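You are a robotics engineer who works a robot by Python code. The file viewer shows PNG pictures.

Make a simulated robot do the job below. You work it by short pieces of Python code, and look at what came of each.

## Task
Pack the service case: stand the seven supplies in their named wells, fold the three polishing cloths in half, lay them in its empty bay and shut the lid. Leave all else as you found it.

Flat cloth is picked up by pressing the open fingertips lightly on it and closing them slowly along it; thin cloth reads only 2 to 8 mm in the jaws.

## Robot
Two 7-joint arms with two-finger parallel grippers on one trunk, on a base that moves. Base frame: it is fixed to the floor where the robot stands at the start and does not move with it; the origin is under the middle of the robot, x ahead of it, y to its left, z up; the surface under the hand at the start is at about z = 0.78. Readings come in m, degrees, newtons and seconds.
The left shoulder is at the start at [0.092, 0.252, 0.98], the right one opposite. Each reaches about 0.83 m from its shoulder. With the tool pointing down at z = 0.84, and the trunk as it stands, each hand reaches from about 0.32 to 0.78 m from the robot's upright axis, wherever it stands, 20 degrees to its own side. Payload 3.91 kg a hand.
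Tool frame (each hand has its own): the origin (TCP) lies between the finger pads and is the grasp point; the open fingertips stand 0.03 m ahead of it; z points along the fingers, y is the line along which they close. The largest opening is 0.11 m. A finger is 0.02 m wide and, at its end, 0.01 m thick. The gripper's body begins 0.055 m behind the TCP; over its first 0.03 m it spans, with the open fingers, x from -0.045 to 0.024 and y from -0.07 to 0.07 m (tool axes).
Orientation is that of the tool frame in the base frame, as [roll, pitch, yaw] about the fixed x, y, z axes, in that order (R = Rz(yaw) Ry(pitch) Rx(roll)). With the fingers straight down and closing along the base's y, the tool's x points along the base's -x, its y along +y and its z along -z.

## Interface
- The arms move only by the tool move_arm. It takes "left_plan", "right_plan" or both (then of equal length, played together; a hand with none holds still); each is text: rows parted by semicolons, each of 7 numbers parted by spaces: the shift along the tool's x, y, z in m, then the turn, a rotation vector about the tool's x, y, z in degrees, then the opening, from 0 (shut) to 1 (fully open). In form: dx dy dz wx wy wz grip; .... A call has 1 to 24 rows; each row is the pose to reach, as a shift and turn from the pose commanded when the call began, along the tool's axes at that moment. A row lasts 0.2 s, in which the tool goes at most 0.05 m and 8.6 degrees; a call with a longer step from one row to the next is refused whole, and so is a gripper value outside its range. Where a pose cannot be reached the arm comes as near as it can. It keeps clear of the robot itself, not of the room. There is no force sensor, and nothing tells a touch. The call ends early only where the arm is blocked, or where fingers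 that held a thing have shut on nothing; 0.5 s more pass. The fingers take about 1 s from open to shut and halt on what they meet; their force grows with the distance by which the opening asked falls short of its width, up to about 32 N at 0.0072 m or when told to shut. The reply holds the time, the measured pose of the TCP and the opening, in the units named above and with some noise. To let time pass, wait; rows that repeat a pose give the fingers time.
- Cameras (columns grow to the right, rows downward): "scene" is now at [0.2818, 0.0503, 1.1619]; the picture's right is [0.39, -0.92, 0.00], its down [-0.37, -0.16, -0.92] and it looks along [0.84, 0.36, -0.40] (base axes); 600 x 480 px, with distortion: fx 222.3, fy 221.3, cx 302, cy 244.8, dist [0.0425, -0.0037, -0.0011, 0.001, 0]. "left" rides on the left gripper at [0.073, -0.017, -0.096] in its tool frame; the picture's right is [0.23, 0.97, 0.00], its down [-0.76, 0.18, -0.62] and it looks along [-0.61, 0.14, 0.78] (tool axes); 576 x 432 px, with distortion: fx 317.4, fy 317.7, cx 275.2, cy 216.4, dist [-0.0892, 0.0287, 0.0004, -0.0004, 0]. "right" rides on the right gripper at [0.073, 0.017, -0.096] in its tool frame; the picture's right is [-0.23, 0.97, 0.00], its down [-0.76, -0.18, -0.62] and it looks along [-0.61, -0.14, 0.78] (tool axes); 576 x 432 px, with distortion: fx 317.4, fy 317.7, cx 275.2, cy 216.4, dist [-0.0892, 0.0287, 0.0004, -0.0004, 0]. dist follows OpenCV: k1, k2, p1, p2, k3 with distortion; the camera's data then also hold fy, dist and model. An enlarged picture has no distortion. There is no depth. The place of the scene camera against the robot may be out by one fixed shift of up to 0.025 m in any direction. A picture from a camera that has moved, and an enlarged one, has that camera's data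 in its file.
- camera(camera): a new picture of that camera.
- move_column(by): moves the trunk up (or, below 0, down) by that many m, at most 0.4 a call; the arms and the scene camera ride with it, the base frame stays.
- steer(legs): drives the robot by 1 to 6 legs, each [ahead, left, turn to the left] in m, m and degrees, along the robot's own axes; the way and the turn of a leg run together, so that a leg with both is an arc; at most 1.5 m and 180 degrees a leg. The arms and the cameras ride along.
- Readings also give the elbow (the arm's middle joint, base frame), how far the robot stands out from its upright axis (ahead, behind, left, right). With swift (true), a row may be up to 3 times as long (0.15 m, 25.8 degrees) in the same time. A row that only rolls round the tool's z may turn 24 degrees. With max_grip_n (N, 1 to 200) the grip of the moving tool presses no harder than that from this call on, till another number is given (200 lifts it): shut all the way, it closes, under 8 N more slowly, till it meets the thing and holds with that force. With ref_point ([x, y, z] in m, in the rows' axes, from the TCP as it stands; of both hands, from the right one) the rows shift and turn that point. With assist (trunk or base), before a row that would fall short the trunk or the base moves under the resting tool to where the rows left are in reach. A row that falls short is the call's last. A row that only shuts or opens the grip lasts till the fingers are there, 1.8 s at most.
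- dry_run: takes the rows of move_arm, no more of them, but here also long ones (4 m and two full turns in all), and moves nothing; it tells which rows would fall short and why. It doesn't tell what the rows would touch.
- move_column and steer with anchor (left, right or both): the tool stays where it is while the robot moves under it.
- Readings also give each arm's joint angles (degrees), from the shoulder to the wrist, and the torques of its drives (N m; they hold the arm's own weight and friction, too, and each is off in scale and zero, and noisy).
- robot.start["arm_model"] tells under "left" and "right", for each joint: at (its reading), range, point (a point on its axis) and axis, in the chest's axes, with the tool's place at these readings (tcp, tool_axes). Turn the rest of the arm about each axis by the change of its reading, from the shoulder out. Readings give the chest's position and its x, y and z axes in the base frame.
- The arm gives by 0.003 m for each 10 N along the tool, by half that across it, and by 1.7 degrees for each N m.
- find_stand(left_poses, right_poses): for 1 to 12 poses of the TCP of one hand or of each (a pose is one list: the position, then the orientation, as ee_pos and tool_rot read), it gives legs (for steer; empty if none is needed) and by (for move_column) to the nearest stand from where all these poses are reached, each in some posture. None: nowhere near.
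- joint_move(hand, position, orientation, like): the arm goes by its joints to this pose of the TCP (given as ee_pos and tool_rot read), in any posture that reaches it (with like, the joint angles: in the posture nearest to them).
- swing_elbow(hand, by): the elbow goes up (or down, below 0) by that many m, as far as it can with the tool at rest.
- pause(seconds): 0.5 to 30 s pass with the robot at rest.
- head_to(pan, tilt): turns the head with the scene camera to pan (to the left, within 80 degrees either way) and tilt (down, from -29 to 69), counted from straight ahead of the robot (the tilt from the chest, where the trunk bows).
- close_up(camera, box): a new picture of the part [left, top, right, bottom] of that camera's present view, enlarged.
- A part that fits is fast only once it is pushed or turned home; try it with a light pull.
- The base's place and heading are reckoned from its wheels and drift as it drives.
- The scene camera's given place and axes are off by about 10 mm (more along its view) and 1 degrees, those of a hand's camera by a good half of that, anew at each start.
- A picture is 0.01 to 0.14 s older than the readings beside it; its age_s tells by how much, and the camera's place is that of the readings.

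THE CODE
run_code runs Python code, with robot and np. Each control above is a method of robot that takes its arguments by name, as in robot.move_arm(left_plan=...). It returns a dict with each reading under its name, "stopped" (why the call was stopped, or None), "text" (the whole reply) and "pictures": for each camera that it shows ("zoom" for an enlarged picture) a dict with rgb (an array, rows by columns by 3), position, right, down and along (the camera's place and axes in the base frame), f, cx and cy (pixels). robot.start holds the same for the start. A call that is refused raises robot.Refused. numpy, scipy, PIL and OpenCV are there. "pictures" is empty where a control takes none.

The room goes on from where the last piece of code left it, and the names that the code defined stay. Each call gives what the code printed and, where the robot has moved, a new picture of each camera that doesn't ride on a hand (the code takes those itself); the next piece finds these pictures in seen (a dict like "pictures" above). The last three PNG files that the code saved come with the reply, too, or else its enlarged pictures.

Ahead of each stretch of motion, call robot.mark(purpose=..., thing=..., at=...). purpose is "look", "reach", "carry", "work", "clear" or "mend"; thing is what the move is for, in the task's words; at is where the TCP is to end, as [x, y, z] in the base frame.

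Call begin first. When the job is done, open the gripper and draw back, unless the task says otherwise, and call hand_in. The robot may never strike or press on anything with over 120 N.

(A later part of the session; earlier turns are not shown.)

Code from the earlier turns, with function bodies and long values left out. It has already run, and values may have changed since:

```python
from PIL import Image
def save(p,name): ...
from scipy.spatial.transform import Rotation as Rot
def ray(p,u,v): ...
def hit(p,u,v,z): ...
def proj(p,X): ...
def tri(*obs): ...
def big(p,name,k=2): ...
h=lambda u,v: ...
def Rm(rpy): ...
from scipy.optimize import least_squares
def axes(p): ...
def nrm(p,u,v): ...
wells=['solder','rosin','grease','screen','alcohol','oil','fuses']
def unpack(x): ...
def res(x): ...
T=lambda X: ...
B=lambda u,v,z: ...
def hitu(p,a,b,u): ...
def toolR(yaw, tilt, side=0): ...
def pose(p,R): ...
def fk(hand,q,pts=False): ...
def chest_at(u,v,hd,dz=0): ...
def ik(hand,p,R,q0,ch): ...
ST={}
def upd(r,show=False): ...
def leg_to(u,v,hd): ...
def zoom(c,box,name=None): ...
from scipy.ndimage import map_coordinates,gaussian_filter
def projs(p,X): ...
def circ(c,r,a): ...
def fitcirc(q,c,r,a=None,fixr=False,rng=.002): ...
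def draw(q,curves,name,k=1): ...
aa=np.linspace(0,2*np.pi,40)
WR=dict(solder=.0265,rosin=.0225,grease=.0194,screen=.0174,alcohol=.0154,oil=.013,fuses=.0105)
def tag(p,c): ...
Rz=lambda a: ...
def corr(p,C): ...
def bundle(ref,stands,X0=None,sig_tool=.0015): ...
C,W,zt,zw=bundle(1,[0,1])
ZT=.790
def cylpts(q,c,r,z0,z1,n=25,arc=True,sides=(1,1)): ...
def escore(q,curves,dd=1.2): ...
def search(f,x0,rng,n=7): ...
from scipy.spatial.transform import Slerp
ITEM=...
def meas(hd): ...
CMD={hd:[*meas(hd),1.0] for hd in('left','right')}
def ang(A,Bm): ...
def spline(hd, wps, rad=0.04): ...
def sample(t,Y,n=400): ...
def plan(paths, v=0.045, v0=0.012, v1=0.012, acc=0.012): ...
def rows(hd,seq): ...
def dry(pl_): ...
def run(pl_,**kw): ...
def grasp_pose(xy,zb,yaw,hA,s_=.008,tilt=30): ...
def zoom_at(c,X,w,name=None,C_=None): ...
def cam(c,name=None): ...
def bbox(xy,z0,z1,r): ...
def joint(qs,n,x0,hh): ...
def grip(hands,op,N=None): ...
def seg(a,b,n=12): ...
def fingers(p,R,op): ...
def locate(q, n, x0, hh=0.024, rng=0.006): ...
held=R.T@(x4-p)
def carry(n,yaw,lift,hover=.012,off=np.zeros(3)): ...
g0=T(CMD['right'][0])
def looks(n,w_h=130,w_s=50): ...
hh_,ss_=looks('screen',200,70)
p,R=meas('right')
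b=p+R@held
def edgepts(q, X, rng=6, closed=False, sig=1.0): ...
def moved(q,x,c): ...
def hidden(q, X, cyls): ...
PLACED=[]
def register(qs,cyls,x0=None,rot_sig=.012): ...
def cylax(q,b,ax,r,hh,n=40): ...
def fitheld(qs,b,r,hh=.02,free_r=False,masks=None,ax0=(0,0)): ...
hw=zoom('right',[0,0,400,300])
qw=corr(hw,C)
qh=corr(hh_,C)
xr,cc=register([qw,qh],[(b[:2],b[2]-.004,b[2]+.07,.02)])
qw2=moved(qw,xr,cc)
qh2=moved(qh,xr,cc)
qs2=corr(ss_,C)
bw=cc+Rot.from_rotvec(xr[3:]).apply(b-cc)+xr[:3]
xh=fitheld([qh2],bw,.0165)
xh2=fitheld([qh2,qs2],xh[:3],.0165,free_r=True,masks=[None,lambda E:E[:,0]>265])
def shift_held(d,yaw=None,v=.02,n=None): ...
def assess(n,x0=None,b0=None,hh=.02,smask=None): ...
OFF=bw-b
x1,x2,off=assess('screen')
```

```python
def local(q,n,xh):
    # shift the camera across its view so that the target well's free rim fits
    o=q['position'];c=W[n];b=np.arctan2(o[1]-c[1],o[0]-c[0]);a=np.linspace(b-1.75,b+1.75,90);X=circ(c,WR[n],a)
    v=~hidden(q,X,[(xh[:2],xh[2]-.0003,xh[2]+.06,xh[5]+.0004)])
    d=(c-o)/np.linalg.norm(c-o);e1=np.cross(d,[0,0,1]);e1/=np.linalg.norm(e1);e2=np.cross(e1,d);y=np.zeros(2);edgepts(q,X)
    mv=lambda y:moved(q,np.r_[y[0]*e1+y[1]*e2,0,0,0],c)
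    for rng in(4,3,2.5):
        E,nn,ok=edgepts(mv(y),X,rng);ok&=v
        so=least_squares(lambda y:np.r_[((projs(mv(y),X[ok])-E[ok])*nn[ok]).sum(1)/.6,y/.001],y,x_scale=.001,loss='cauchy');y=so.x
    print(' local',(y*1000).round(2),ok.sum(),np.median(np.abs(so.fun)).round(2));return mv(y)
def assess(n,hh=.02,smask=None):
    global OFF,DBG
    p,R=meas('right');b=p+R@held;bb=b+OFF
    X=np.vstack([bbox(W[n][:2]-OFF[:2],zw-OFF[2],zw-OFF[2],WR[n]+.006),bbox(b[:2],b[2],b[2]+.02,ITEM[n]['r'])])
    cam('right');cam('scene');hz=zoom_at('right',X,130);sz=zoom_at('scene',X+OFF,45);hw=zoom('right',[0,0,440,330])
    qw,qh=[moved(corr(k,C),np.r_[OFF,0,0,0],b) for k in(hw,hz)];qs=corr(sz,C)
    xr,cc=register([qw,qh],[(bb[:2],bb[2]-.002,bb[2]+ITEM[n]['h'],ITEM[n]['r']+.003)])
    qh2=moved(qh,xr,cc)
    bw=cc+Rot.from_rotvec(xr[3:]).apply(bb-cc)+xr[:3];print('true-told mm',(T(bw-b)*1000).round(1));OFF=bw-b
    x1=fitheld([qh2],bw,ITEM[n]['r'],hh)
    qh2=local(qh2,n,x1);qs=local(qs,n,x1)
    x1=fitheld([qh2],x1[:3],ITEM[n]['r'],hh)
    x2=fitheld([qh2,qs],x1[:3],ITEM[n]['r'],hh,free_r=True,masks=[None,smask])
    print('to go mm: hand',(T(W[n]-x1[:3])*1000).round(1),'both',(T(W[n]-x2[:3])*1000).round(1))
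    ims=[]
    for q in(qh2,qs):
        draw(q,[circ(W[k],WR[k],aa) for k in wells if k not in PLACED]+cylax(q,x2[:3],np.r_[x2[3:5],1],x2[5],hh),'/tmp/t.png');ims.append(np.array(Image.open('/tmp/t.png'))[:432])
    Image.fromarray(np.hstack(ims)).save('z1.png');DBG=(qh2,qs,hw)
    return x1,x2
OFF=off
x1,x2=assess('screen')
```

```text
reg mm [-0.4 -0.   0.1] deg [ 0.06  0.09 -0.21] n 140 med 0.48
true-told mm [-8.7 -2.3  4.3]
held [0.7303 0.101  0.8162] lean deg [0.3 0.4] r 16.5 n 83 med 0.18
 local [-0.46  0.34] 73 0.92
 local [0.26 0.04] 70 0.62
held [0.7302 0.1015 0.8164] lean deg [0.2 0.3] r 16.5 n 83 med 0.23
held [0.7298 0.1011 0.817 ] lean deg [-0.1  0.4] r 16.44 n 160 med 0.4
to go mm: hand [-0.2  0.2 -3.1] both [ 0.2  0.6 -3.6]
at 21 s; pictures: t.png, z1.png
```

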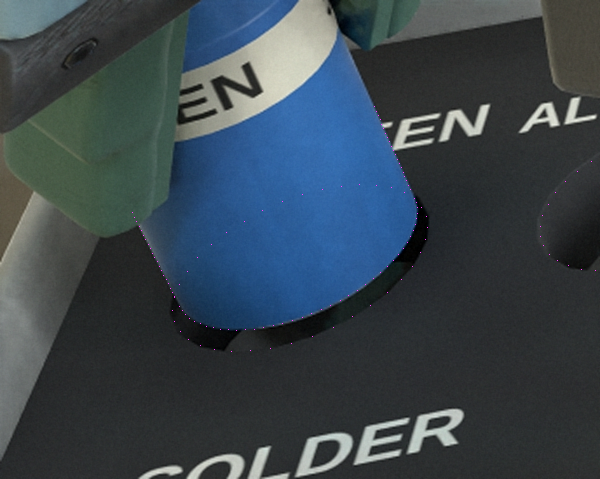

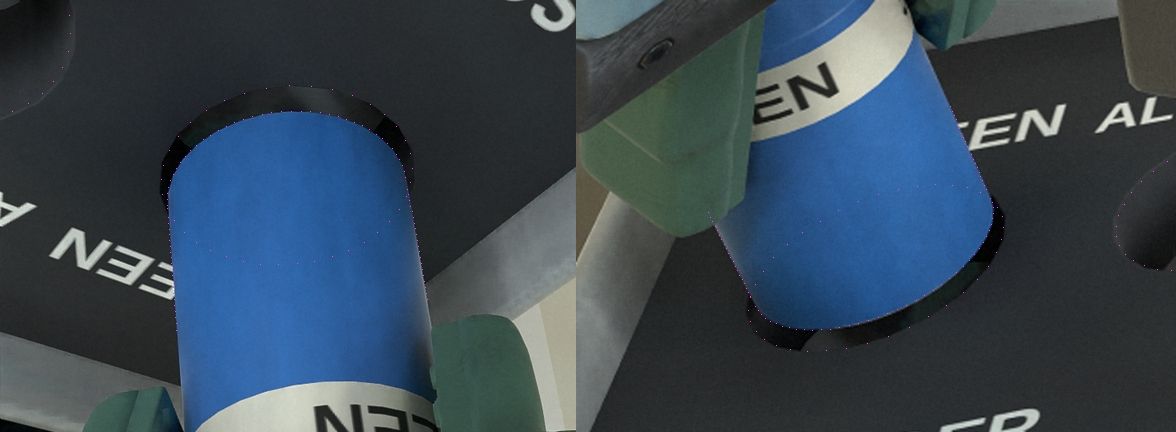

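```python
def insert(n,x1,x2,depth=.0165,w2=.6):
    b=x1[:3]*(1-w2)+x2[:3]*w2;d=W[n]-b;p,R,g=CMD['right'];dz=d[2]-depth
    lat=np.array([d[0],d[1],0]);zs=[min(0,d[2]+.002),d[2]-.001,d[2]-.005,d[2]-.011,dz]
    run({'right':[(p+lat+np.array([0,0,z]),R,g) for z in zs]})
    print('torques',ST['right_joint torques'])
    hz=zoom('right',[170,40,410,220]);sz=zoom_at('scene',bbox(W[n][:2],zw,zw+.05,.03),60)
    Image.fromarray(np.hstack([hz['rgb'][:432],sz['rgb'][:432]])).save('z1.png')
print(ST['right_joint torques'])
insert('screen',x1,x2)
```

```text
[21.23, -0.85, 8.85, 0.11, -0.06, -0.44, -0.02]
right t 22.2 at [0.7298 0.0944 0.8527] err mm [ 0.4 -0.5  0.3] deg 0.22 open 0.0327 q [127.9, 18.4, -84.9, 70.8, -103.5, 68.1, -153.9] elbow [ 0.568 -0.27   0.988]
torques [20.84, -0.7, 8.55, -0.12, -0.19, -0.48, 0.04]
at 22 s; pictures: scene, z1.png
```

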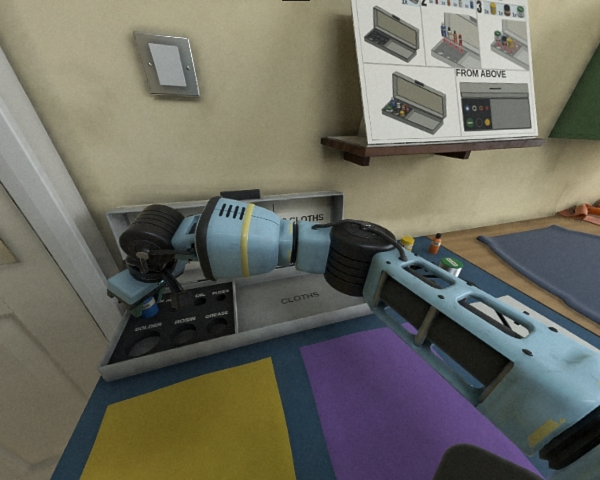

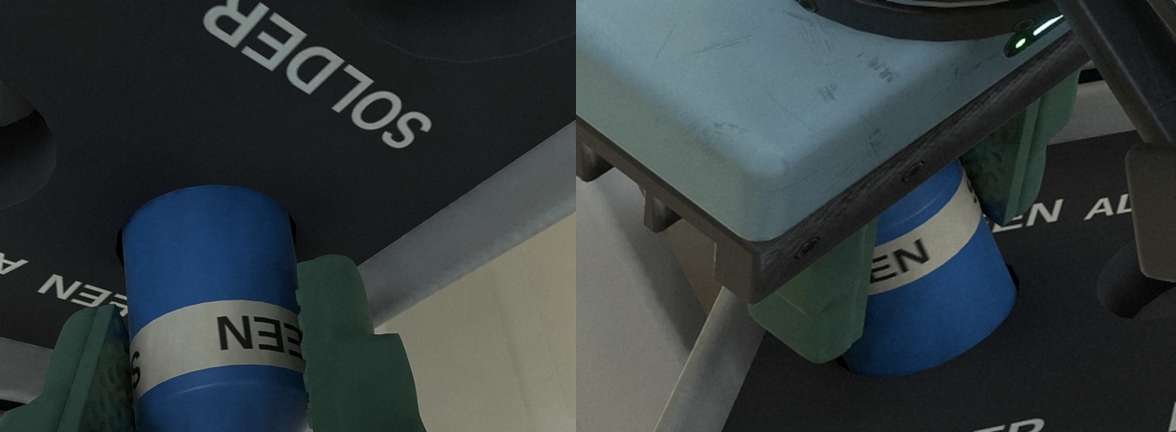

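```python
OFFP=B(-.0055,.004,.009)
def release_and_reach(prev,n,yaw,hA,mid,s_=.008,extra=.009,back=.05):
    PLACED.append(prev)
    p,R,_=CMD['right'];op=2*ITEM[prev]['r']+extra
    robot.mark(purpose="clear",thing=prev,at=(p-R[:,2]*back).tolist())
    grip(['right'],op)
    b=np.array([*ITEM[n]['xy'],ZT])-OFFP
    gp,gR=grasp_pose(b[:2],b[2],yaw,hA,s_);pre=gp-gR[:,2]*.04+np.array([0,0,.015]);o2=2*ITEM[n]['r']+.026
    robot.mark(purpose="reach",thing=n,at=gp.tolist())
    w0=p-R[:,2]*back+np.array([0,0,.005])
    run(plan({'right':[(p-R[:,2]*back*.55,R,op),(w0+B(-.004,-.008,.012),R,op)]+[(a,b_,o2) for a,b_ in mid]+[(pre,gR,o2)]},v=.047,v0=.012,v1=.012,acc=.015))
    return find(n,b)
def find(n,b,hh=.026):
    cam('right');z=zoom_at('right',bbox(b[:2],b[2],b[2]+ITEM[n]['h'],ITEM[n]['r']+.01),110);q=corr(z,C)
    x,sc=locate(q,n,b,hh=hh,rng=.004);x=fitheld([q],x,ITEM[n]['r'],hh)
    o=q['position'];xz=o+(x[:3]-o)*(b[2]-o[2])/(x[2]-o[2]);print('expected',T(b),'by size',T(x[:3]),'by table',T(xz))
    draw(q,cylax(q,x[:3],np.r_[x[3:5],1],x[5],hh),'z1.png');return (x[:3]+xz)/2
bb_=release_and_reach('screen','alcohol',-12,.039,[(B(.66,-.12,.95),toolR(25,30)),(B(.60,-.38,.93),toolR(-4,30))])
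```

```text
right t 22.7 at [0.7297 0.0945 0.8524] err mm [ 0.3 -0.3 -0. ] deg 0.22 open 0.0417 q [127.9, 18.4, -84.9, 70.7, -103.5, 68.1, -153.9] elbow [ 0.568 -0.27   0.988]
right t 26.5 at [ 0.574  -0.4868  0.8888] err mm [-0.4 -0.8  0.1] deg 0.28 open 0.0561 q [141.0, 115.3, -83.2, 138.0, -104.7, 91.0, -124.6] elbow [ 0.263 -0.663  0.955]
held [ 0.6031 -0.492   0.7816] lean deg [ 0.1 -1. ] r 14.7 n 83 med 0.05
expected [ 0.6047 -0.4924  0.781 ] by size [ 0.6031 -0.492   0.7816] by table [ 0.6036 -0.4922  0.781 ]
at 27 s; pictures: scene, z1.png
```

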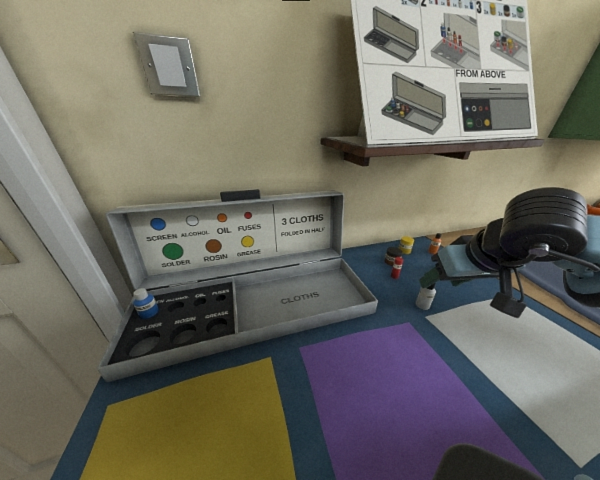

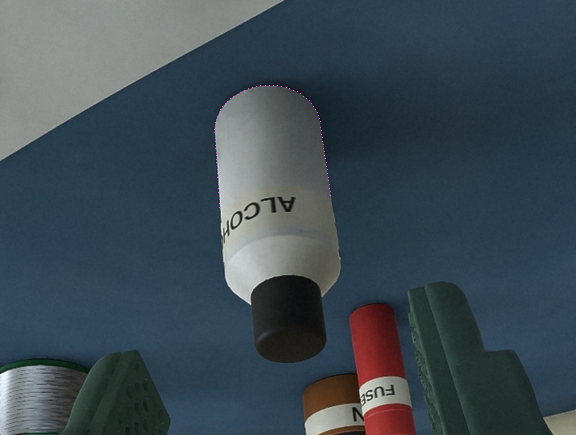

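```python
def take(n,b,yaw,hA,s_=.008,N=10,hh=.02):
    global held
    gp,gR=grasp_pose(b[:2],b[2],yaw,hA,s_)
    run(plan({'right':[(gp,gR,2*ITEM[n]['r']+.016)]},v=.025,v0=.012,v1=.007))
    grip(['right'],0,N)
    cam('right');z=zoom_at('right',bbox(b[:2],b[2],b[2]+ITEM[n]['h'],ITEM[n]['r']+.012),110);q=corr(z,C)
    x=fitheld([q],b,ITEM[n]['r'],hh);p,R=meas('right');held=R.T@((x[:3]+b)/2-p);print('held',held)
    draw(q,cylax(q,x[:3],np.r_[x[3:5],1],x[5],hh),'z0.png')
    assert abs(ST['right_opening']-2*ITEM[n]['r'])<.003
take('alcohol',bb_,-12,.039)
g0=T(CMD['right'][0])
run(carry('alcohol',50,[(B(g0[0],g0[1]+.012,.885),toolR(-11,30),0),(B(.62,-.38,.925),toolR(0,30),0)],hover=.006,off=-OFF))
x1,x2=assess('alcohol')
```

```text
right t 27.7 at [ 0.592  -0.4903  0.8391] err mm [-0.6 -0.5 -0.3] deg 0.14 open 0.0462 q [138.2, 115.4, -92.7, 136.3, -112.9, 81.9, -123.3] elbow [ 0.263 -0.663  0.956]
right t 29.3 at [ 0.5921 -0.4903  0.8391] err mm [-0.5 -0.5 -0.3] deg 0.2 open 0.0291 q [138.2, 115.4, -92.7, 136.3, -112.9, 81.9, -123.3] elbow [ 0.263 -0.664  0.956]
held [ 0.6039 -0.493   0.7809] lean deg [0.4 0.1] r 14.7 n 83 med 0.04
held [0.019  0.     0.0561]
right t 33.0 at [0.7316 0.0459 0.8736] err mm [0.3 0.4 0.5] deg 0.22 open 0.0291 q [130.1, 26.6, -85.3, 79.8, -102.2, 69.9, -151.0] elbow [ 0.573 -0.318  1.001]
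reg mm [-5.9 -3.4 -0.2] deg [-0.2  -0.93  0.46] n 134 med 0.81
true-told mm [-15.1  -5.7   3.9]
held [0.725  0.0478 0.819 ] lean deg [-0.7  0.6] r 14.7 n 82 med 0.1
 local [0. 0.] 0 0.0
 local [0.12 0.17] 41 0.53
held [0.725  0.0478 0.819 ] lean deg [-0.8  0.6] r 14.7 n 82 med 0.16
held [0.7248 0.0477 0.8192] lean deg [-0.8  0.6] r 14.67 n 103 med 0.16
to go mm: hand [ 5.   4.2 -5.7] both [ 5.2  4.4 -5.9]
at 33 s; pictures: scene, z0.png, t.png, z1.png
```

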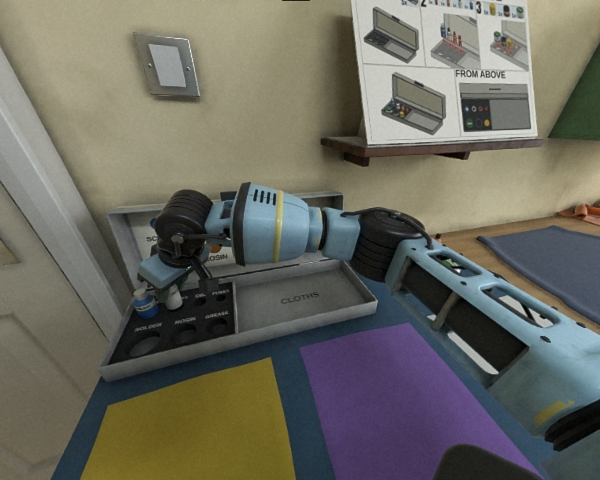

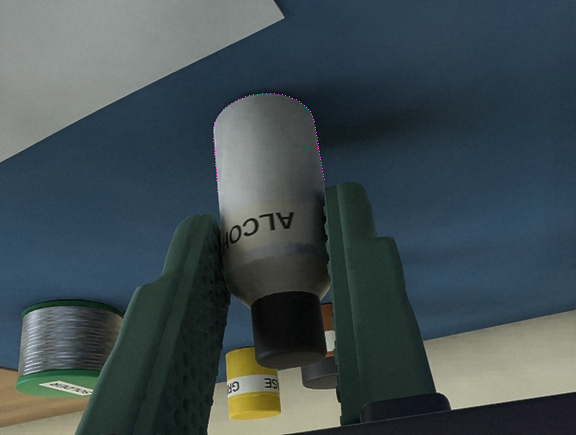

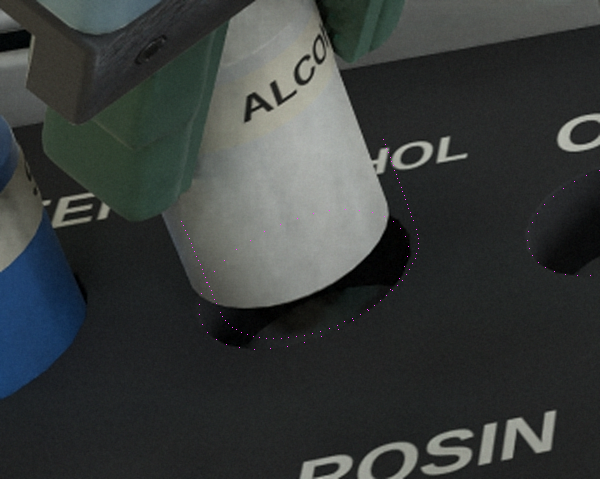

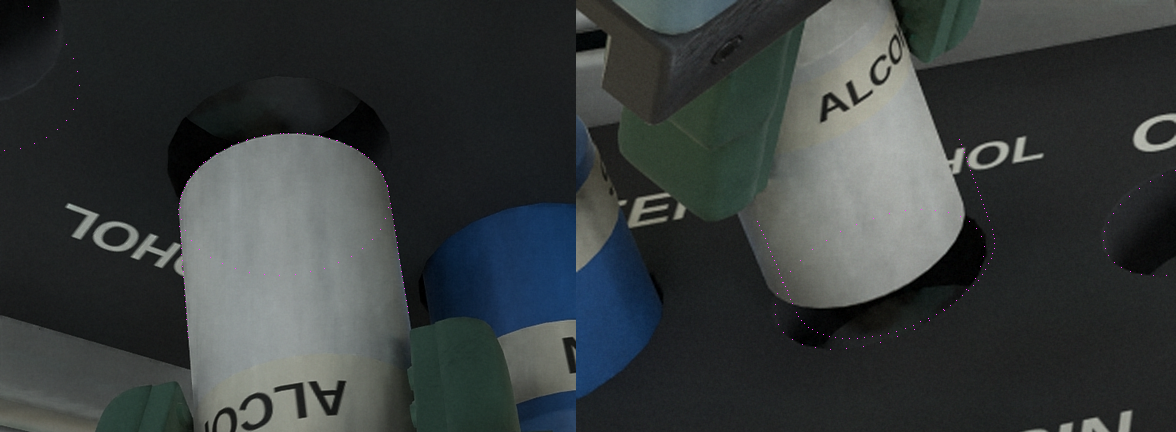

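```python
OFF=B(-.0087,-.0023,.0043)
def gsc(q,X,v,dd=1.6):
    if 'L' not in q:q['L']=np.log(gaussian_filter(q['rgb'].astype(float).mean(2),1.3)+6)
    A=projs(q,X);t=np.gradient(A,axis=0);n=np.c_[t[:,1],-t[:,0]];n/=np.linalg.norm(n,axis=1)[:,None];A=A[v];n=n[v]
    f=lambda Z:map_coordinates(q['L'],[Z[:,1],Z[:,0]],order=1,mode='nearest')
    return np.sqrt(np.minimum(np.abs(f(A+dd*n)-f(A-dd*n)),.5)+.005)
def inpic(q,X):
    A=projs(q,X);H,Wd=q['rgb'].shape[:2];return (A[:,0]>12)&(A[:,0]<Wd-12)&(A[:,1]>12)&(A[:,1]<H-12)&((X-q['position'])@q['along']>.02)
def placed_cyls(): return [(W[k][:2],zw,zw+ITEM[k]['h']-.015,ITEM[k]['r']+.003) for k in PLACED]
def register(qs,cyls,rng=.003):
    a=np.linspace(0,2*np.pi,120,endpoint=False);c=np.array(W['oil']);D=[]
    for q in qs:
        for k in wells:
            if k in PLACED:continue
            X=circ(W[k],WR[k],a);v=inpic(q,X)&~hidden(q,X,cyls+placed_cyls())
            if v.sum()>8:gsc(q,X,v);D.append((q,X,v))
    f=lambda y:np.concatenate([gsc(moved(q,np.r_[y,0,0,0],c),X,v) for q,X,v in D]).mean()
    y,sc=search(f,[0,0,0],[rng]*3,n=13);print('reg mm',(T(y)*1000).round(1),round(sc,3),sum(v.sum() for _,_,v in D))
    return np.r_[y,0,0,0],c
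def local(q,n,xh,rng=.0015):
    o=q['position'];c=W[n];b=np.arctan2(o[1]-c[1],o[0]-c[0]);a=np.linspace(b-2.2,b+2.2,140);X=circ(c,WR[n],a)
    v=inpic(q,X)&~hidden(q,X,[(xh[:2],xh[2]-.0008,xh[2]+.06,xh[5]+.001)]+placed_cyls())
    d=(c-o)/np.linalg.norm(c-o);e1=np.cross(d,[0,0,1]);e1/=np.linalg.norm(e1);e2=np.cross(e1,d);gsc(q,X,v)
    mv=lambda y:moved(q,np.r_[y[0]*e1+y[1]*e2,0,0,0],c)
    y,sc=search(lambda y:gsc(mv(y),X,v).mean(),[0,0],[rng,rng],n=21)
    print(' local',(y*1000).round(2),v.sum(),round(sc,3));return mv(y)
_draw=draw
def draw(q,curves,name,k=1):
    q=dict(q);q['rgb']=(255*(q['rgb']/255.)**.65).astype(np.uint8);_draw(q,curves,name,k)
x1,x2=assess('alcohol')
```

```text
reg mm [0.  1.8 1. ] 0.471 325
true-told mm [-8.7 -0.5  5.3]
code15:3: RuntimeWarning: invalid value encountered in arccos
  o=q['position'];b=np.arctan2(o[1]-c[1],o[0]-c[0]);dl=np.arccos(r/np.hypot(o[0]-c[0],o[1]-c[1]));out=[]
held [0.7314 0.053  0.8204] lean deg [0.2 0.5] r 14.7 n 82 med 0.15
 local [-0.01 -0.04] 109 0.496
 local [-0.09  0.13] 115 0.492
held [0.7314 0.053  0.8204] lean deg [0.1 0.4] r 14.7 n 82 med 0.17
held [0.7313 0.053  0.8204] lean deg [-0.   0.4] r 14.7 n 157 med 0.29
to go mm: hand [-1.3 -1.  -7.1] both [-1.3 -0.9 -7.1]
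at 33 s; pictures: t.png, z1.png
```

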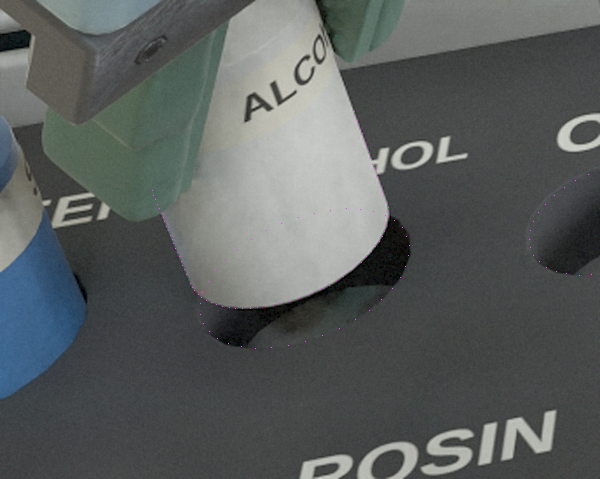

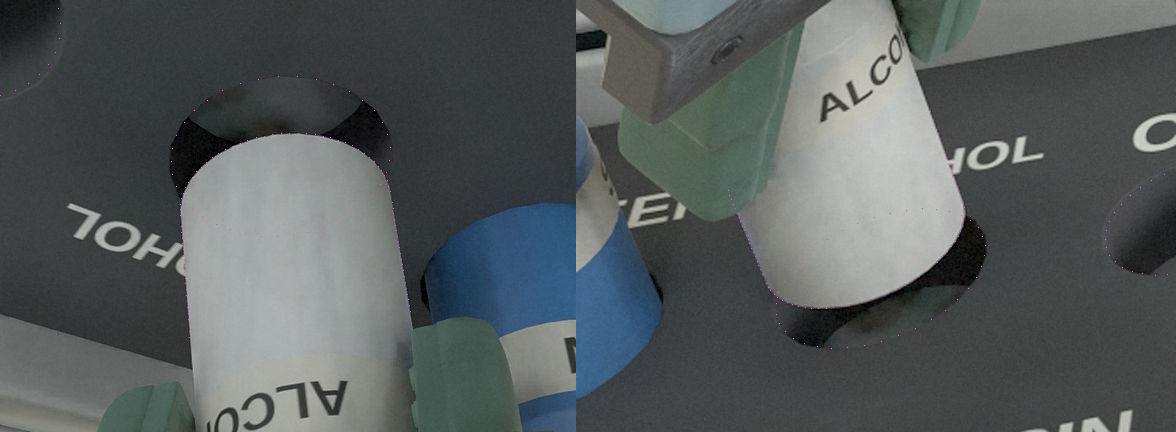

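```python
def insert(n,x1,x2,depth=.0165,w2=.6):
    b=x1[:3]*(1-w2)+x2[:3]*w2;d=W[n]-b
    pm,Rmm=meas('right');goal=pm+Rmm@held+d
    p,R,g=CMD['right'];lat=np.array([d[0],d[1],0])
    run({'right':[(p+lat*.8+np.array([0,0,(d[2]+.002)*.5]),R,g),(p+lat+np.array([0,0,d[2]+.002]),R,g)]})
    pm,Rmm=meas('right');d=goal-(pm+Rmm@held);print('left to go',(T(d)*1000).round(1));p=CMD['right'][0];lat=np.array([d[0],d[1],0])*.8
    t0=np.array(ST['right_joint torques'])
    run({'right':[(p+lat+np.array([0,0,d[2]+z]),R,g) for z in(.0005,-.003,-.009,-depth+.002,-depth)]})
    print('torque change',np.array(ST['right_joint torques'])-t0)
    hz=zoom('right',[150,30,430,240]);sz=zoom_at('scene',bbox(W[n][:2],zw,zw+.05,.03),60)
    Image.fromarray(np.hstack([hz['rgb'][:432],sz['rgb'][:432]])).save('z1.png')
insert('alcohol',x1,x2)
```

```text
right t 33.7 at [0.7304 0.044  0.8682] err mm [ 0.4 -0.5  0.2] deg 0.19 open 0.0291 q [129.7, 27.1, -85.5, 80.6, -102.7, 69.5, -150.5] elbow [ 0.573 -0.321  0.999]
left to go [-0.   1.  -1.7]
right t 35.1 at [0.7302 0.0449 0.8499] err mm [ 0.3 -0.4  0.1] deg 0.19 open 0.0291 q [128.1, 27.1, -86.2, 80.9, -104.1, 68.0, -149.9] elbow [ 0.574 -0.321  0.99 ]
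torque change [ 0.57 -0.84  0.35 -0.49  0.05  0.18  0.01]
at 35 s; pictures: scene, z1.png
```

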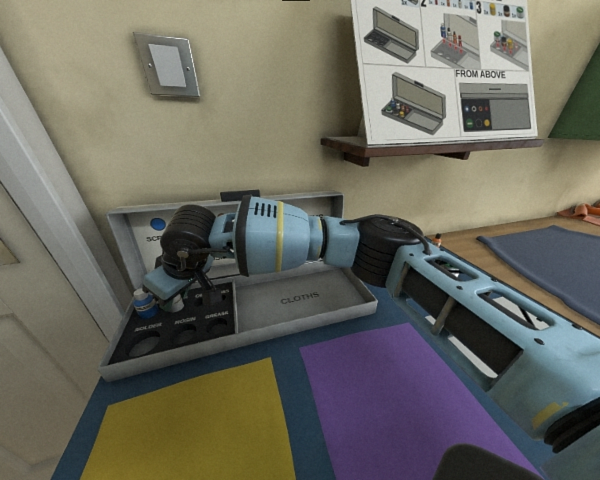

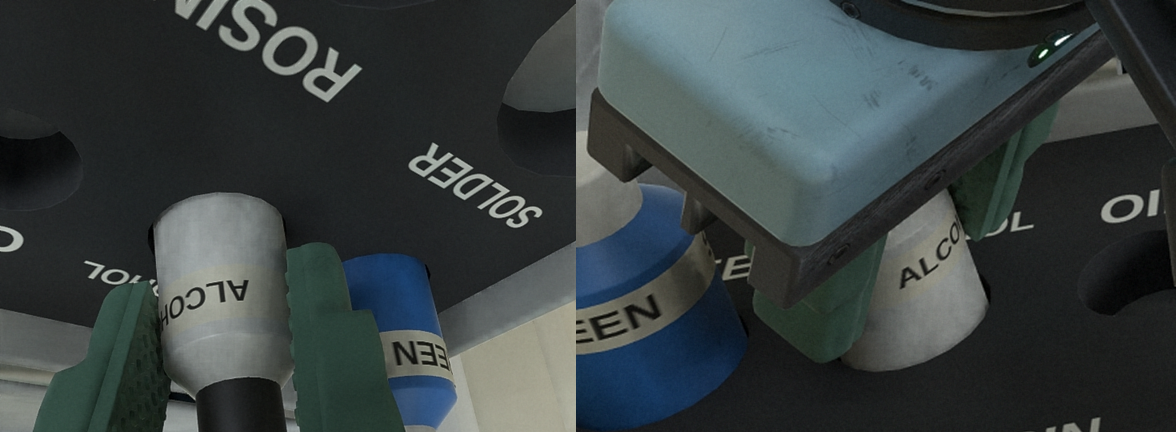

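```python
bb_=release_and_reach('alcohol','oil',-25,.037,[(B(.66,-.16,.95),toolR(25,30)),(B(.68,-.52,.925),toolR(-12,30))],extra=.007)
```

```text
right t 35.7 at [0.7303 0.045  0.8501] err mm [ 0.3 -0.3  0.3] deg 0.19 open 0.036 q [128.1, 27.1, -86.2, 80.9, -104.1, 68.0, -150.0] elbow [ 0.574 -0.321  0.99 ]
right t 40.2 at [ 0.7603 -0.6855  0.8867] err mm [-0.9 -0.6  0. ] deg 0.19 open 0.051 q [135.7, 95.4, -84.8, 76.3, -108.5, 76.9, -151.1] elbow [ 0.373 -0.638  0.982]
held [ 0.7917 -0.6986  0.7854] lean deg [-0.1 -1.8] r 12.0 n 83 med 0.23
expected [ 0.7893 -0.698   0.781 ] by size [ 0.7917 -0.6986  0.7854] by table [ 0.7953 -0.701   0.781 ]
at 40 s; pictures: scene, z1.png
```

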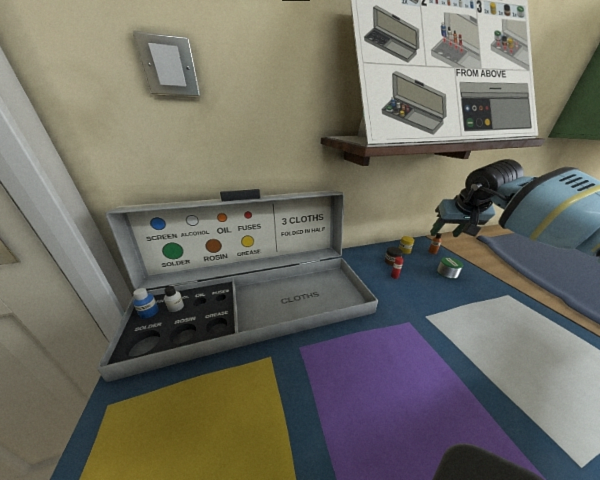

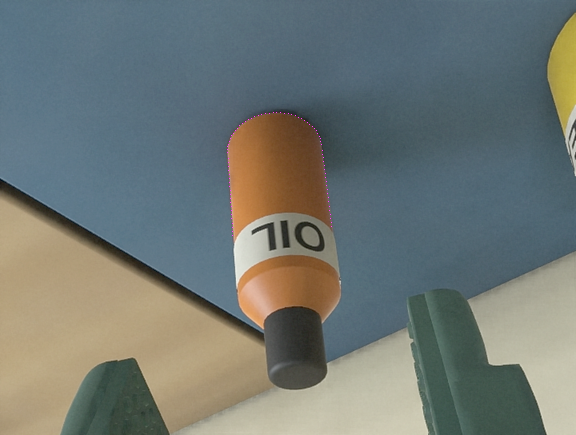

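```python
take('oil',B(.7925,-.6992,.7843),-25,.037)
g0=T(CMD['right'][0])
run(carry('oil',46,[(B(g0[0]-.015,g0[1]+.008,.875),toolR(-25,30),0),(B(.70,-.62,.925),toolR(-18,30),0),(B(.665,-.42,.94),toolR(-2,30),0)],hover=.006,off=-OFF))
x1,x2=assess('oil')
```

```text
right t 41.5 at [ 0.7819 -0.6942  0.8403] err mm [-0.6  0.4 -0.1] deg 0.02 open 0.0399 q [130.5, 92.4, -88.7, 69.8, -105.5, 67.8, -151.8] elbow [ 0.389 -0.631  0.981]
right t 42.9 at [ 0.7821 -0.6944  0.8402] err mm [-0.5  0.2 -0.2] deg 0.02 open 0.0243 q [130.5, 92.4, -88.7, 69.8, -105.5, 67.8, -151.8] elbow [ 0.39  -0.63   0.981]
held [ 0.7928 -0.7004  0.7843] lean deg [1.3 0.5] r 12.0 n 83 med 0.29
held [ 0.0177 -0.0004  0.0543]
right t 47.5 at [ 0.7304 -0.0027  0.8701] err mm [ 0.3 -0.2  0.2] deg 0.21 open 0.0243 q [131.2, 34.5, -86.4, 88.5, -102.8, 70.7, -146.1] elbow [ 0.573 -0.364  1.   ]
reg mm [-0.2  0.9  0.8] 0.491 273
true-told mm [-8.9  0.4  6.1]
held [0.7305 0.0044 0.8212] lean deg [-2.1  0.6] r 12.0 n 82 med 0.22
 local [-0.08  0.01] 113 0.438
 local [-0.15  0.18] 121 0.494
held [0.7305 0.0045 0.8213] lean deg [-2.1  0.6] r 12.0 n 82 med 0.2
held [0.7329 0.0061 0.8187] lean deg [-1.8  1.1] r 12.28 n 155 med 0.36
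to go mm: hand [-0.4  0.7 -7.9] both [-2.8 -1.  -5.4]
at 47 s; pictures: scene, z0.png, t.png, z1.png
```

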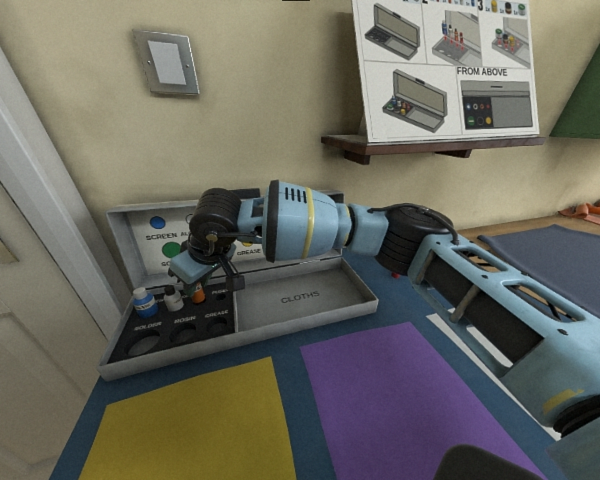

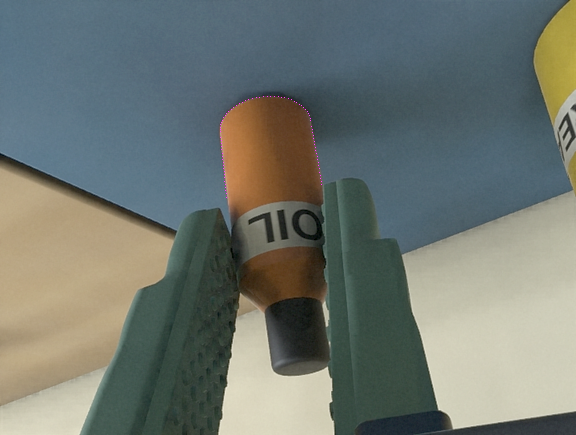

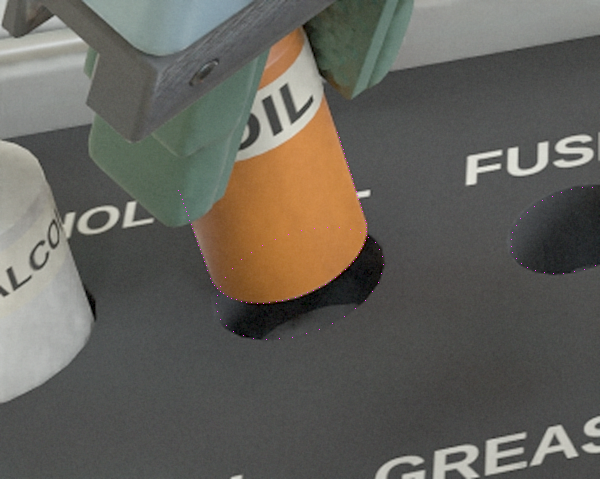

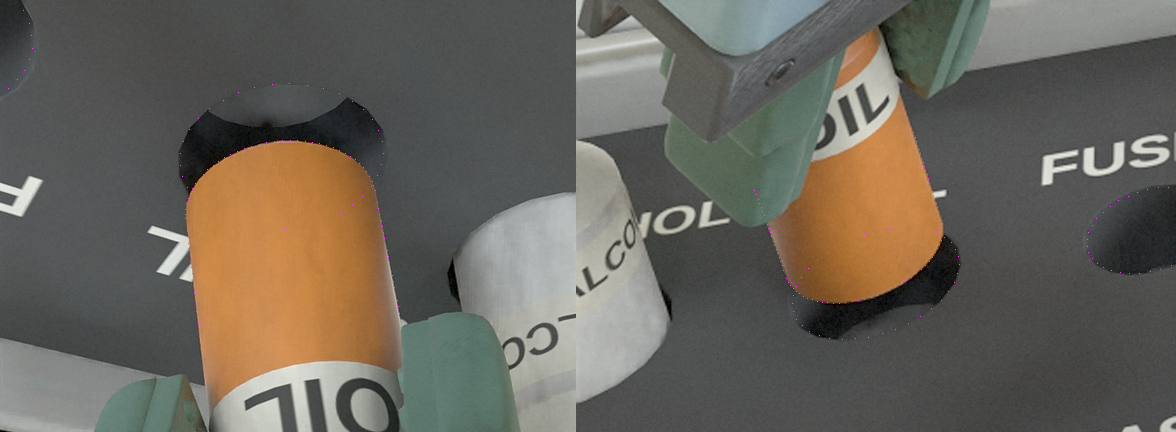

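```python
BIAS=B(.00035,-.00045,.0001)
def insert(n,x,depth=.0165,k=.7):
    d=W[n]-x[:3];pm,Rmm=meas('right');bm=pm+Rmm@held;goal=bm+d
    hb=held+Rmm.T@(x[:3]-OFF-bm)   # bottom in the tool frame, as measured now
    p,R,g=CMD['right'];rv=np.cross(np.r_[x[3:5],1],[0,0,1])*(k if np.hypot(*x[3:5])>.015 else 0)
    Q=Rot.from_rotvec(rv).as_matrix();R1=Q@R;bt=pm+Rmm@hb+d
    tp=lambda z:bt+np.array([0,0,z])-Q@Rmm@hb-BIAS
    p1=tp(.002)
    run({'right':[(p+(p1-p)*np.array([.7,.7,.4]),Rot.from_rotvec(rv*.6).as_matrix()@R,g),(p1,R1,g)]})
    pm,Rmm=meas('right');d=bt-(pm+Rmm@hb);print('left to go',(T(d)*1000).round(1));p=CMD['right'][0];lat=np.array([d[0],d[1],0])*.8
    t0=np.array(ST['right_joint torques'])
    run({'right':[(p+lat+np.array([0,0,d[2]+z]),R1,g) for z in(.0005,-.003,-.009,-depth+.002,-depth)]})
    print('torque change',np.array(ST['right_joint torques'])-t0)
    hz=zoom('right',[150,30,430,240]);sz=zoom_at('scene',bbox(W[n][:2],zw,zw+.05,.03),60)
    Image.fromarray(np.hstack([hz['rgb'][:432],sz['rgb'][:432]])).save('z1.png')
ITEM['oil']['r']=.01228
insert('oil',x2)
```

```text
right t 48.1 at [ 0.7281 -0.0044  0.8676] err mm [-0.4 -0.4  0.9] deg 0.45 open 0.0243 q [130.7, 35.2, -86.0, 89.3, -102.3, 70.0, -145.9] elbow [ 0.572 -0.368  0.998]
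left to go [ 0.3 -0.2 -2.9]
right t 49.4 at [ 0.7288 -0.0044  0.8482] err mm [ 0.2 -0.3  0.8] deg 0.37 open 0.0243 q [128.9, 35.5, -86.7, 89.6, -103.9, 68.4, -145.4] elbow [ 0.573 -0.369  0.988]
torque change [-0.07 -0.21  0.05 -0.19  0.   -0.11 -0.07]
at 49 s; pictures: scene, z1.png
```

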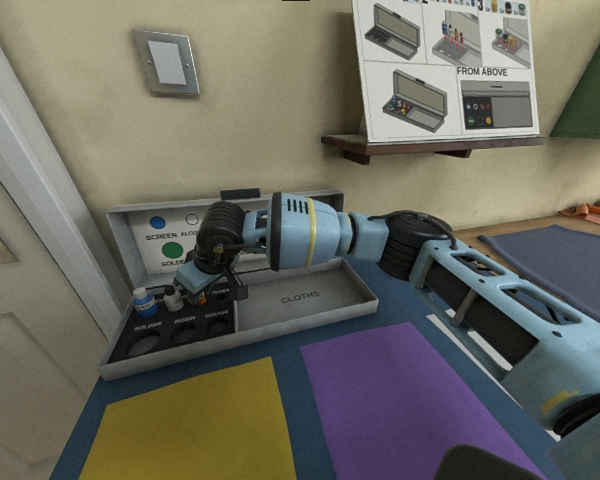

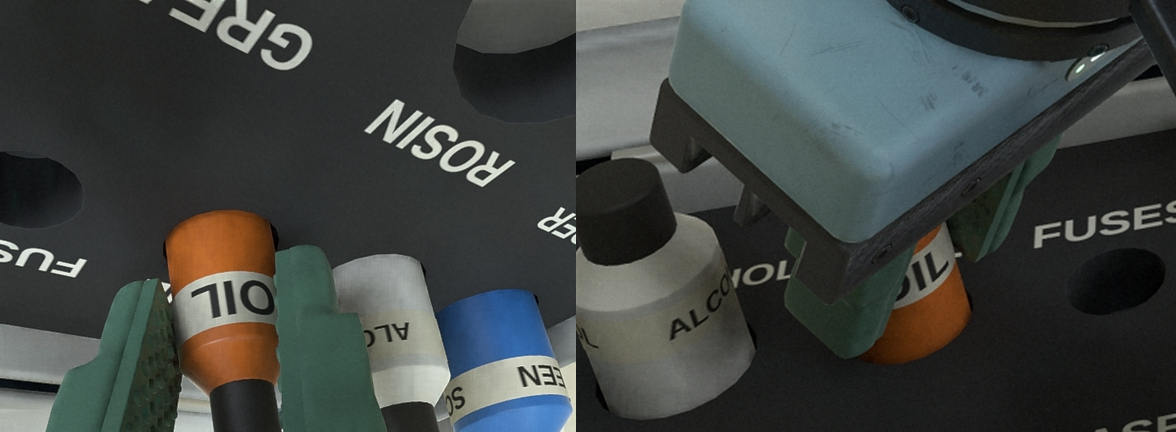

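```python
OFFP=B(-.007,.004,.007);ITEM['fuses']['r']=.0098
bb_=release_and_reach('oil','fuses',-10,.040,[(B(.665,-.18,.945),toolR(22,30)),(B(.66,-.38,.925),toolR(-2,30))],extra=.008)
```

```text
right t 50.0 at [ 0.7289 -0.0045  0.848 ] err mm [ 0.3 -0.3  0.6] deg 0.37 open 0.0321 q [128.9, 35.4, -86.7, 89.6, -103.9, 68.4, -145.5] elbow [ 0.573 -0.369  0.988]
right t 53.6 at [ 0.6834 -0.4935  0.8912] err mm [-0.6 -1.1 -0.5] deg 0.27 open 0.0453 q [138.9, 100.5, -86.3, 116.7, -107.4, 85.2, -131.5] elbow [ 0.347 -0.648  0.975]
held [ 0.7143 -0.4981  0.7823] lean deg [ 0.9 -1.5] r 9.8 n 83 med 0.06
expected [ 0.7145 -0.4978  0.783 ] by size [ 0.7143 -0.4981  0.7823] by table [ 0.7137 -0.4979  0.783 ]
at 54 s; pictures: scene, z1.png
```

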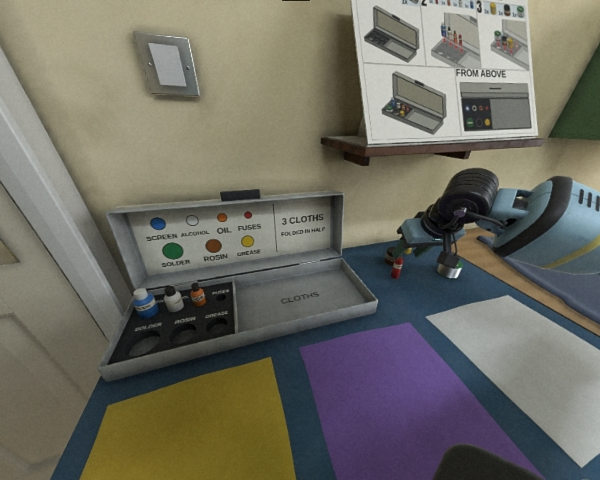

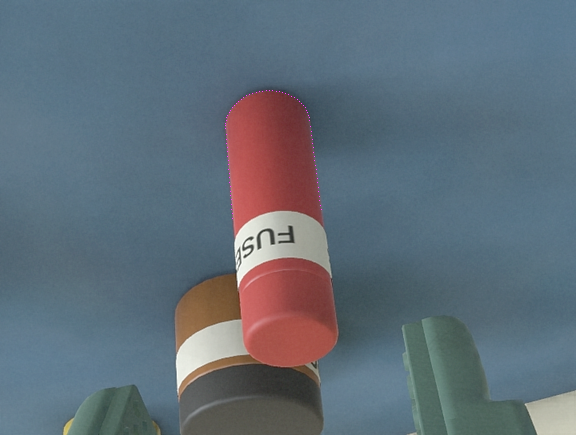

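```python
_gp=grasp_pose
def grasp_pose(xy,zb,yaw,hA,s_=.008,tilt=30):
    p,R=_gp(xy,zb,yaw,hA,s_,tilt);Q=Rot.from_rotvec(B(np.radians(1.2),0,0)).as_matrix();b=np.array([xy[0],xy[1],zb])
    return b+Q@(p-b),Q@R
take('fuses',bb_,-10,.040)
ITEM['fuses']['r']=ST['right_opening']/2+.00013 if abs(ST['right_opening']/2+.00013-.0098)<.0004 else .0098
g0=T(CMD['right'][0])
run(carry('fuses',43,[(B(g0[0]-.008,g0[1]+.012,.885),toolR(-9,30),0),(B(.68,-.39,.92),toolR(2,30),0)],hover=.006,off=-OFF))
x1,x2=assess('fuses')
```

```text
right t 54.7 at [ 0.7029 -0.4976  0.8414] err mm [-0.2 -0.3 -0.3] deg 0.2 open 0.0351 q [133.5, 100.0, -91.0, 113.9, -110.6, 74.8, -130.1] elbow [ 0.349 -0.647  0.976]
right t 56.3 at [ 0.7028 -0.4977  0.8414] err mm [-0.3 -0.4 -0.3] deg 0.2 open 0.0192 q [133.5, 100.0, -91.0, 113.9, -110.6, 74.8, -130.1] elbow [ 0.349 -0.647  0.976]
held [ 0.7155 -0.4992  0.7809] lean deg [ 0.4 -1.3] r 9.8 n 83 med 0.28
held [0.0194 0.0001 0.0576]
right t 59.5 at [ 0.7305 -0.0476  0.8727] err mm [ 0.4 -0.2 -0.1] deg 0.27 open 0.0192 q [131.9, 41.5, -87.1, 94.7, -102.9, 71.0, -143.6] elbow [ 0.565 -0.405  1.004]
reg mm [0.2 1.  0.1] 0.507 116
true-told mm [-8.6  1.3  6.2]
held [ 0.7311 -0.0394  0.8198] lean deg [-0.6 -0.1] r 9.73 n 80 med 0.24
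 local [-0.04  0.05] 115 0.489
 local [-0.07 -0.04] 123 0.605
held [ 0.7312 -0.0393  0.8198] lean deg [-0.6 -0.1] r 9.73 n 80 med 0.23
held [ 0.7315 -0.0391  0.8194] lean deg [-0.5 -0.1] r 9.78 n 153 med 0.36
to go mm: hand [-1.2  0.6 -6.5] both [-1.5  0.4 -6.1]
at 60 s; pictures: scene, z0.png, t.png, z1.png
```

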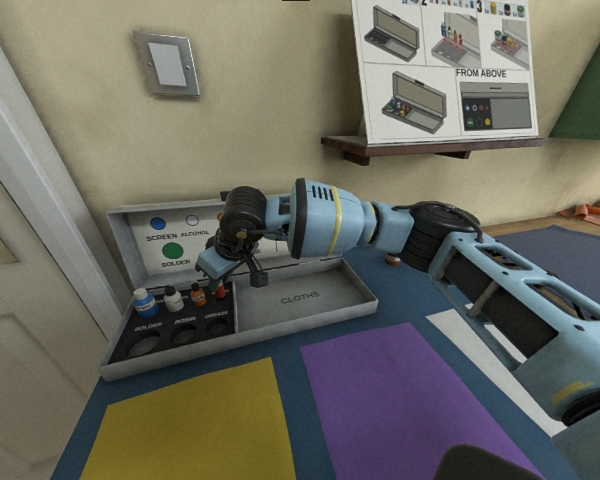

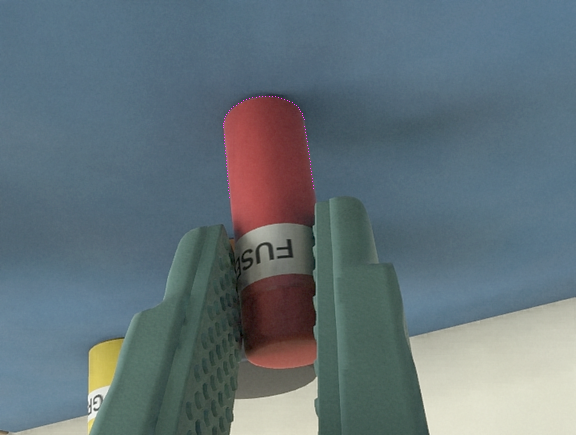

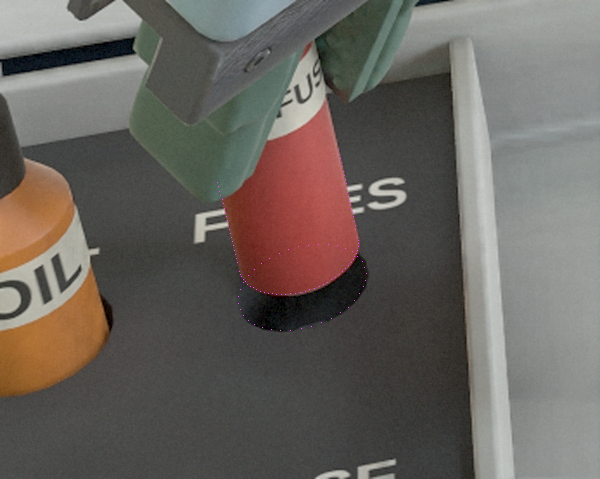

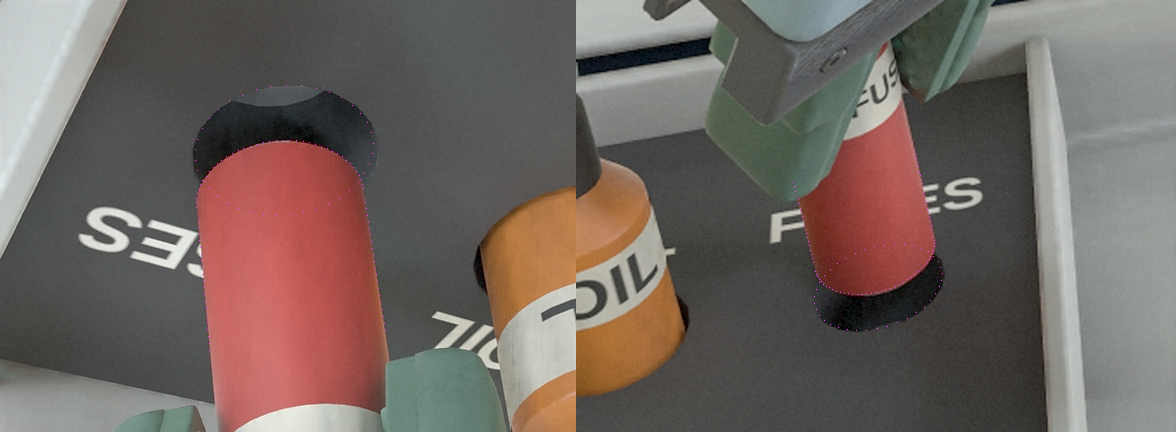

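```python
insert('fuses',(x1+x2)/2)
# measure the jars' tops and the case rim while standing
js=zoom('scene',[375,228,475,308],'z2.png');q=corr(js,C)
for n in('solder','rosin','grease'):
    xy=ITEM[n]['xy'];y,sc=search(lambda y:escore(q,[circ([xy[0]+y[2],xy[1]+y[3],y[0]],y[1],aa)]),[ZT+ITEM[n]['h'],ITEM[n]['r'],0,0],[.005,.001,.0005,.0005],n=7);print(n,y,sc)
```

```text
right t 60.2 at [ 0.7286 -0.0464  0.8683] err mm [-0.3  0.3 -0. ] deg 0.27 open 0.0192 q [131.4, 41.5, -87.3, 95.3, -103.5, 70.7, -143.0] elbow [ 0.565 -0.405  1.002]
left to go [ 0.6 -0.7 -1.9]
right t 61.6 at [ 0.7292 -0.0471  0.8498] err mm [-0.1  0.1 -0.1] deg 0.19 open 0.0192 q [129.6, 41.8, -88.0, 95.7, -105.2, 69.1, -142.5] elbow [ 0.566 -0.406  0.993]
torque change [ 0.02 -0.01 -0.01  0.02 -0.01 -0.03 -0.01]
solder [ 0.8287  0.026  -0.0002  0.0005] 0.3649742447768242
rosin [ 0.8253  0.022  -0.0004 -0.0006] 0.3009602638985705
grease [ 0.8341  0.0189 -0.0006 -0.0001] 0.2543896950153871
at 62 s; pictures: scene, z1.png, z2.png
```

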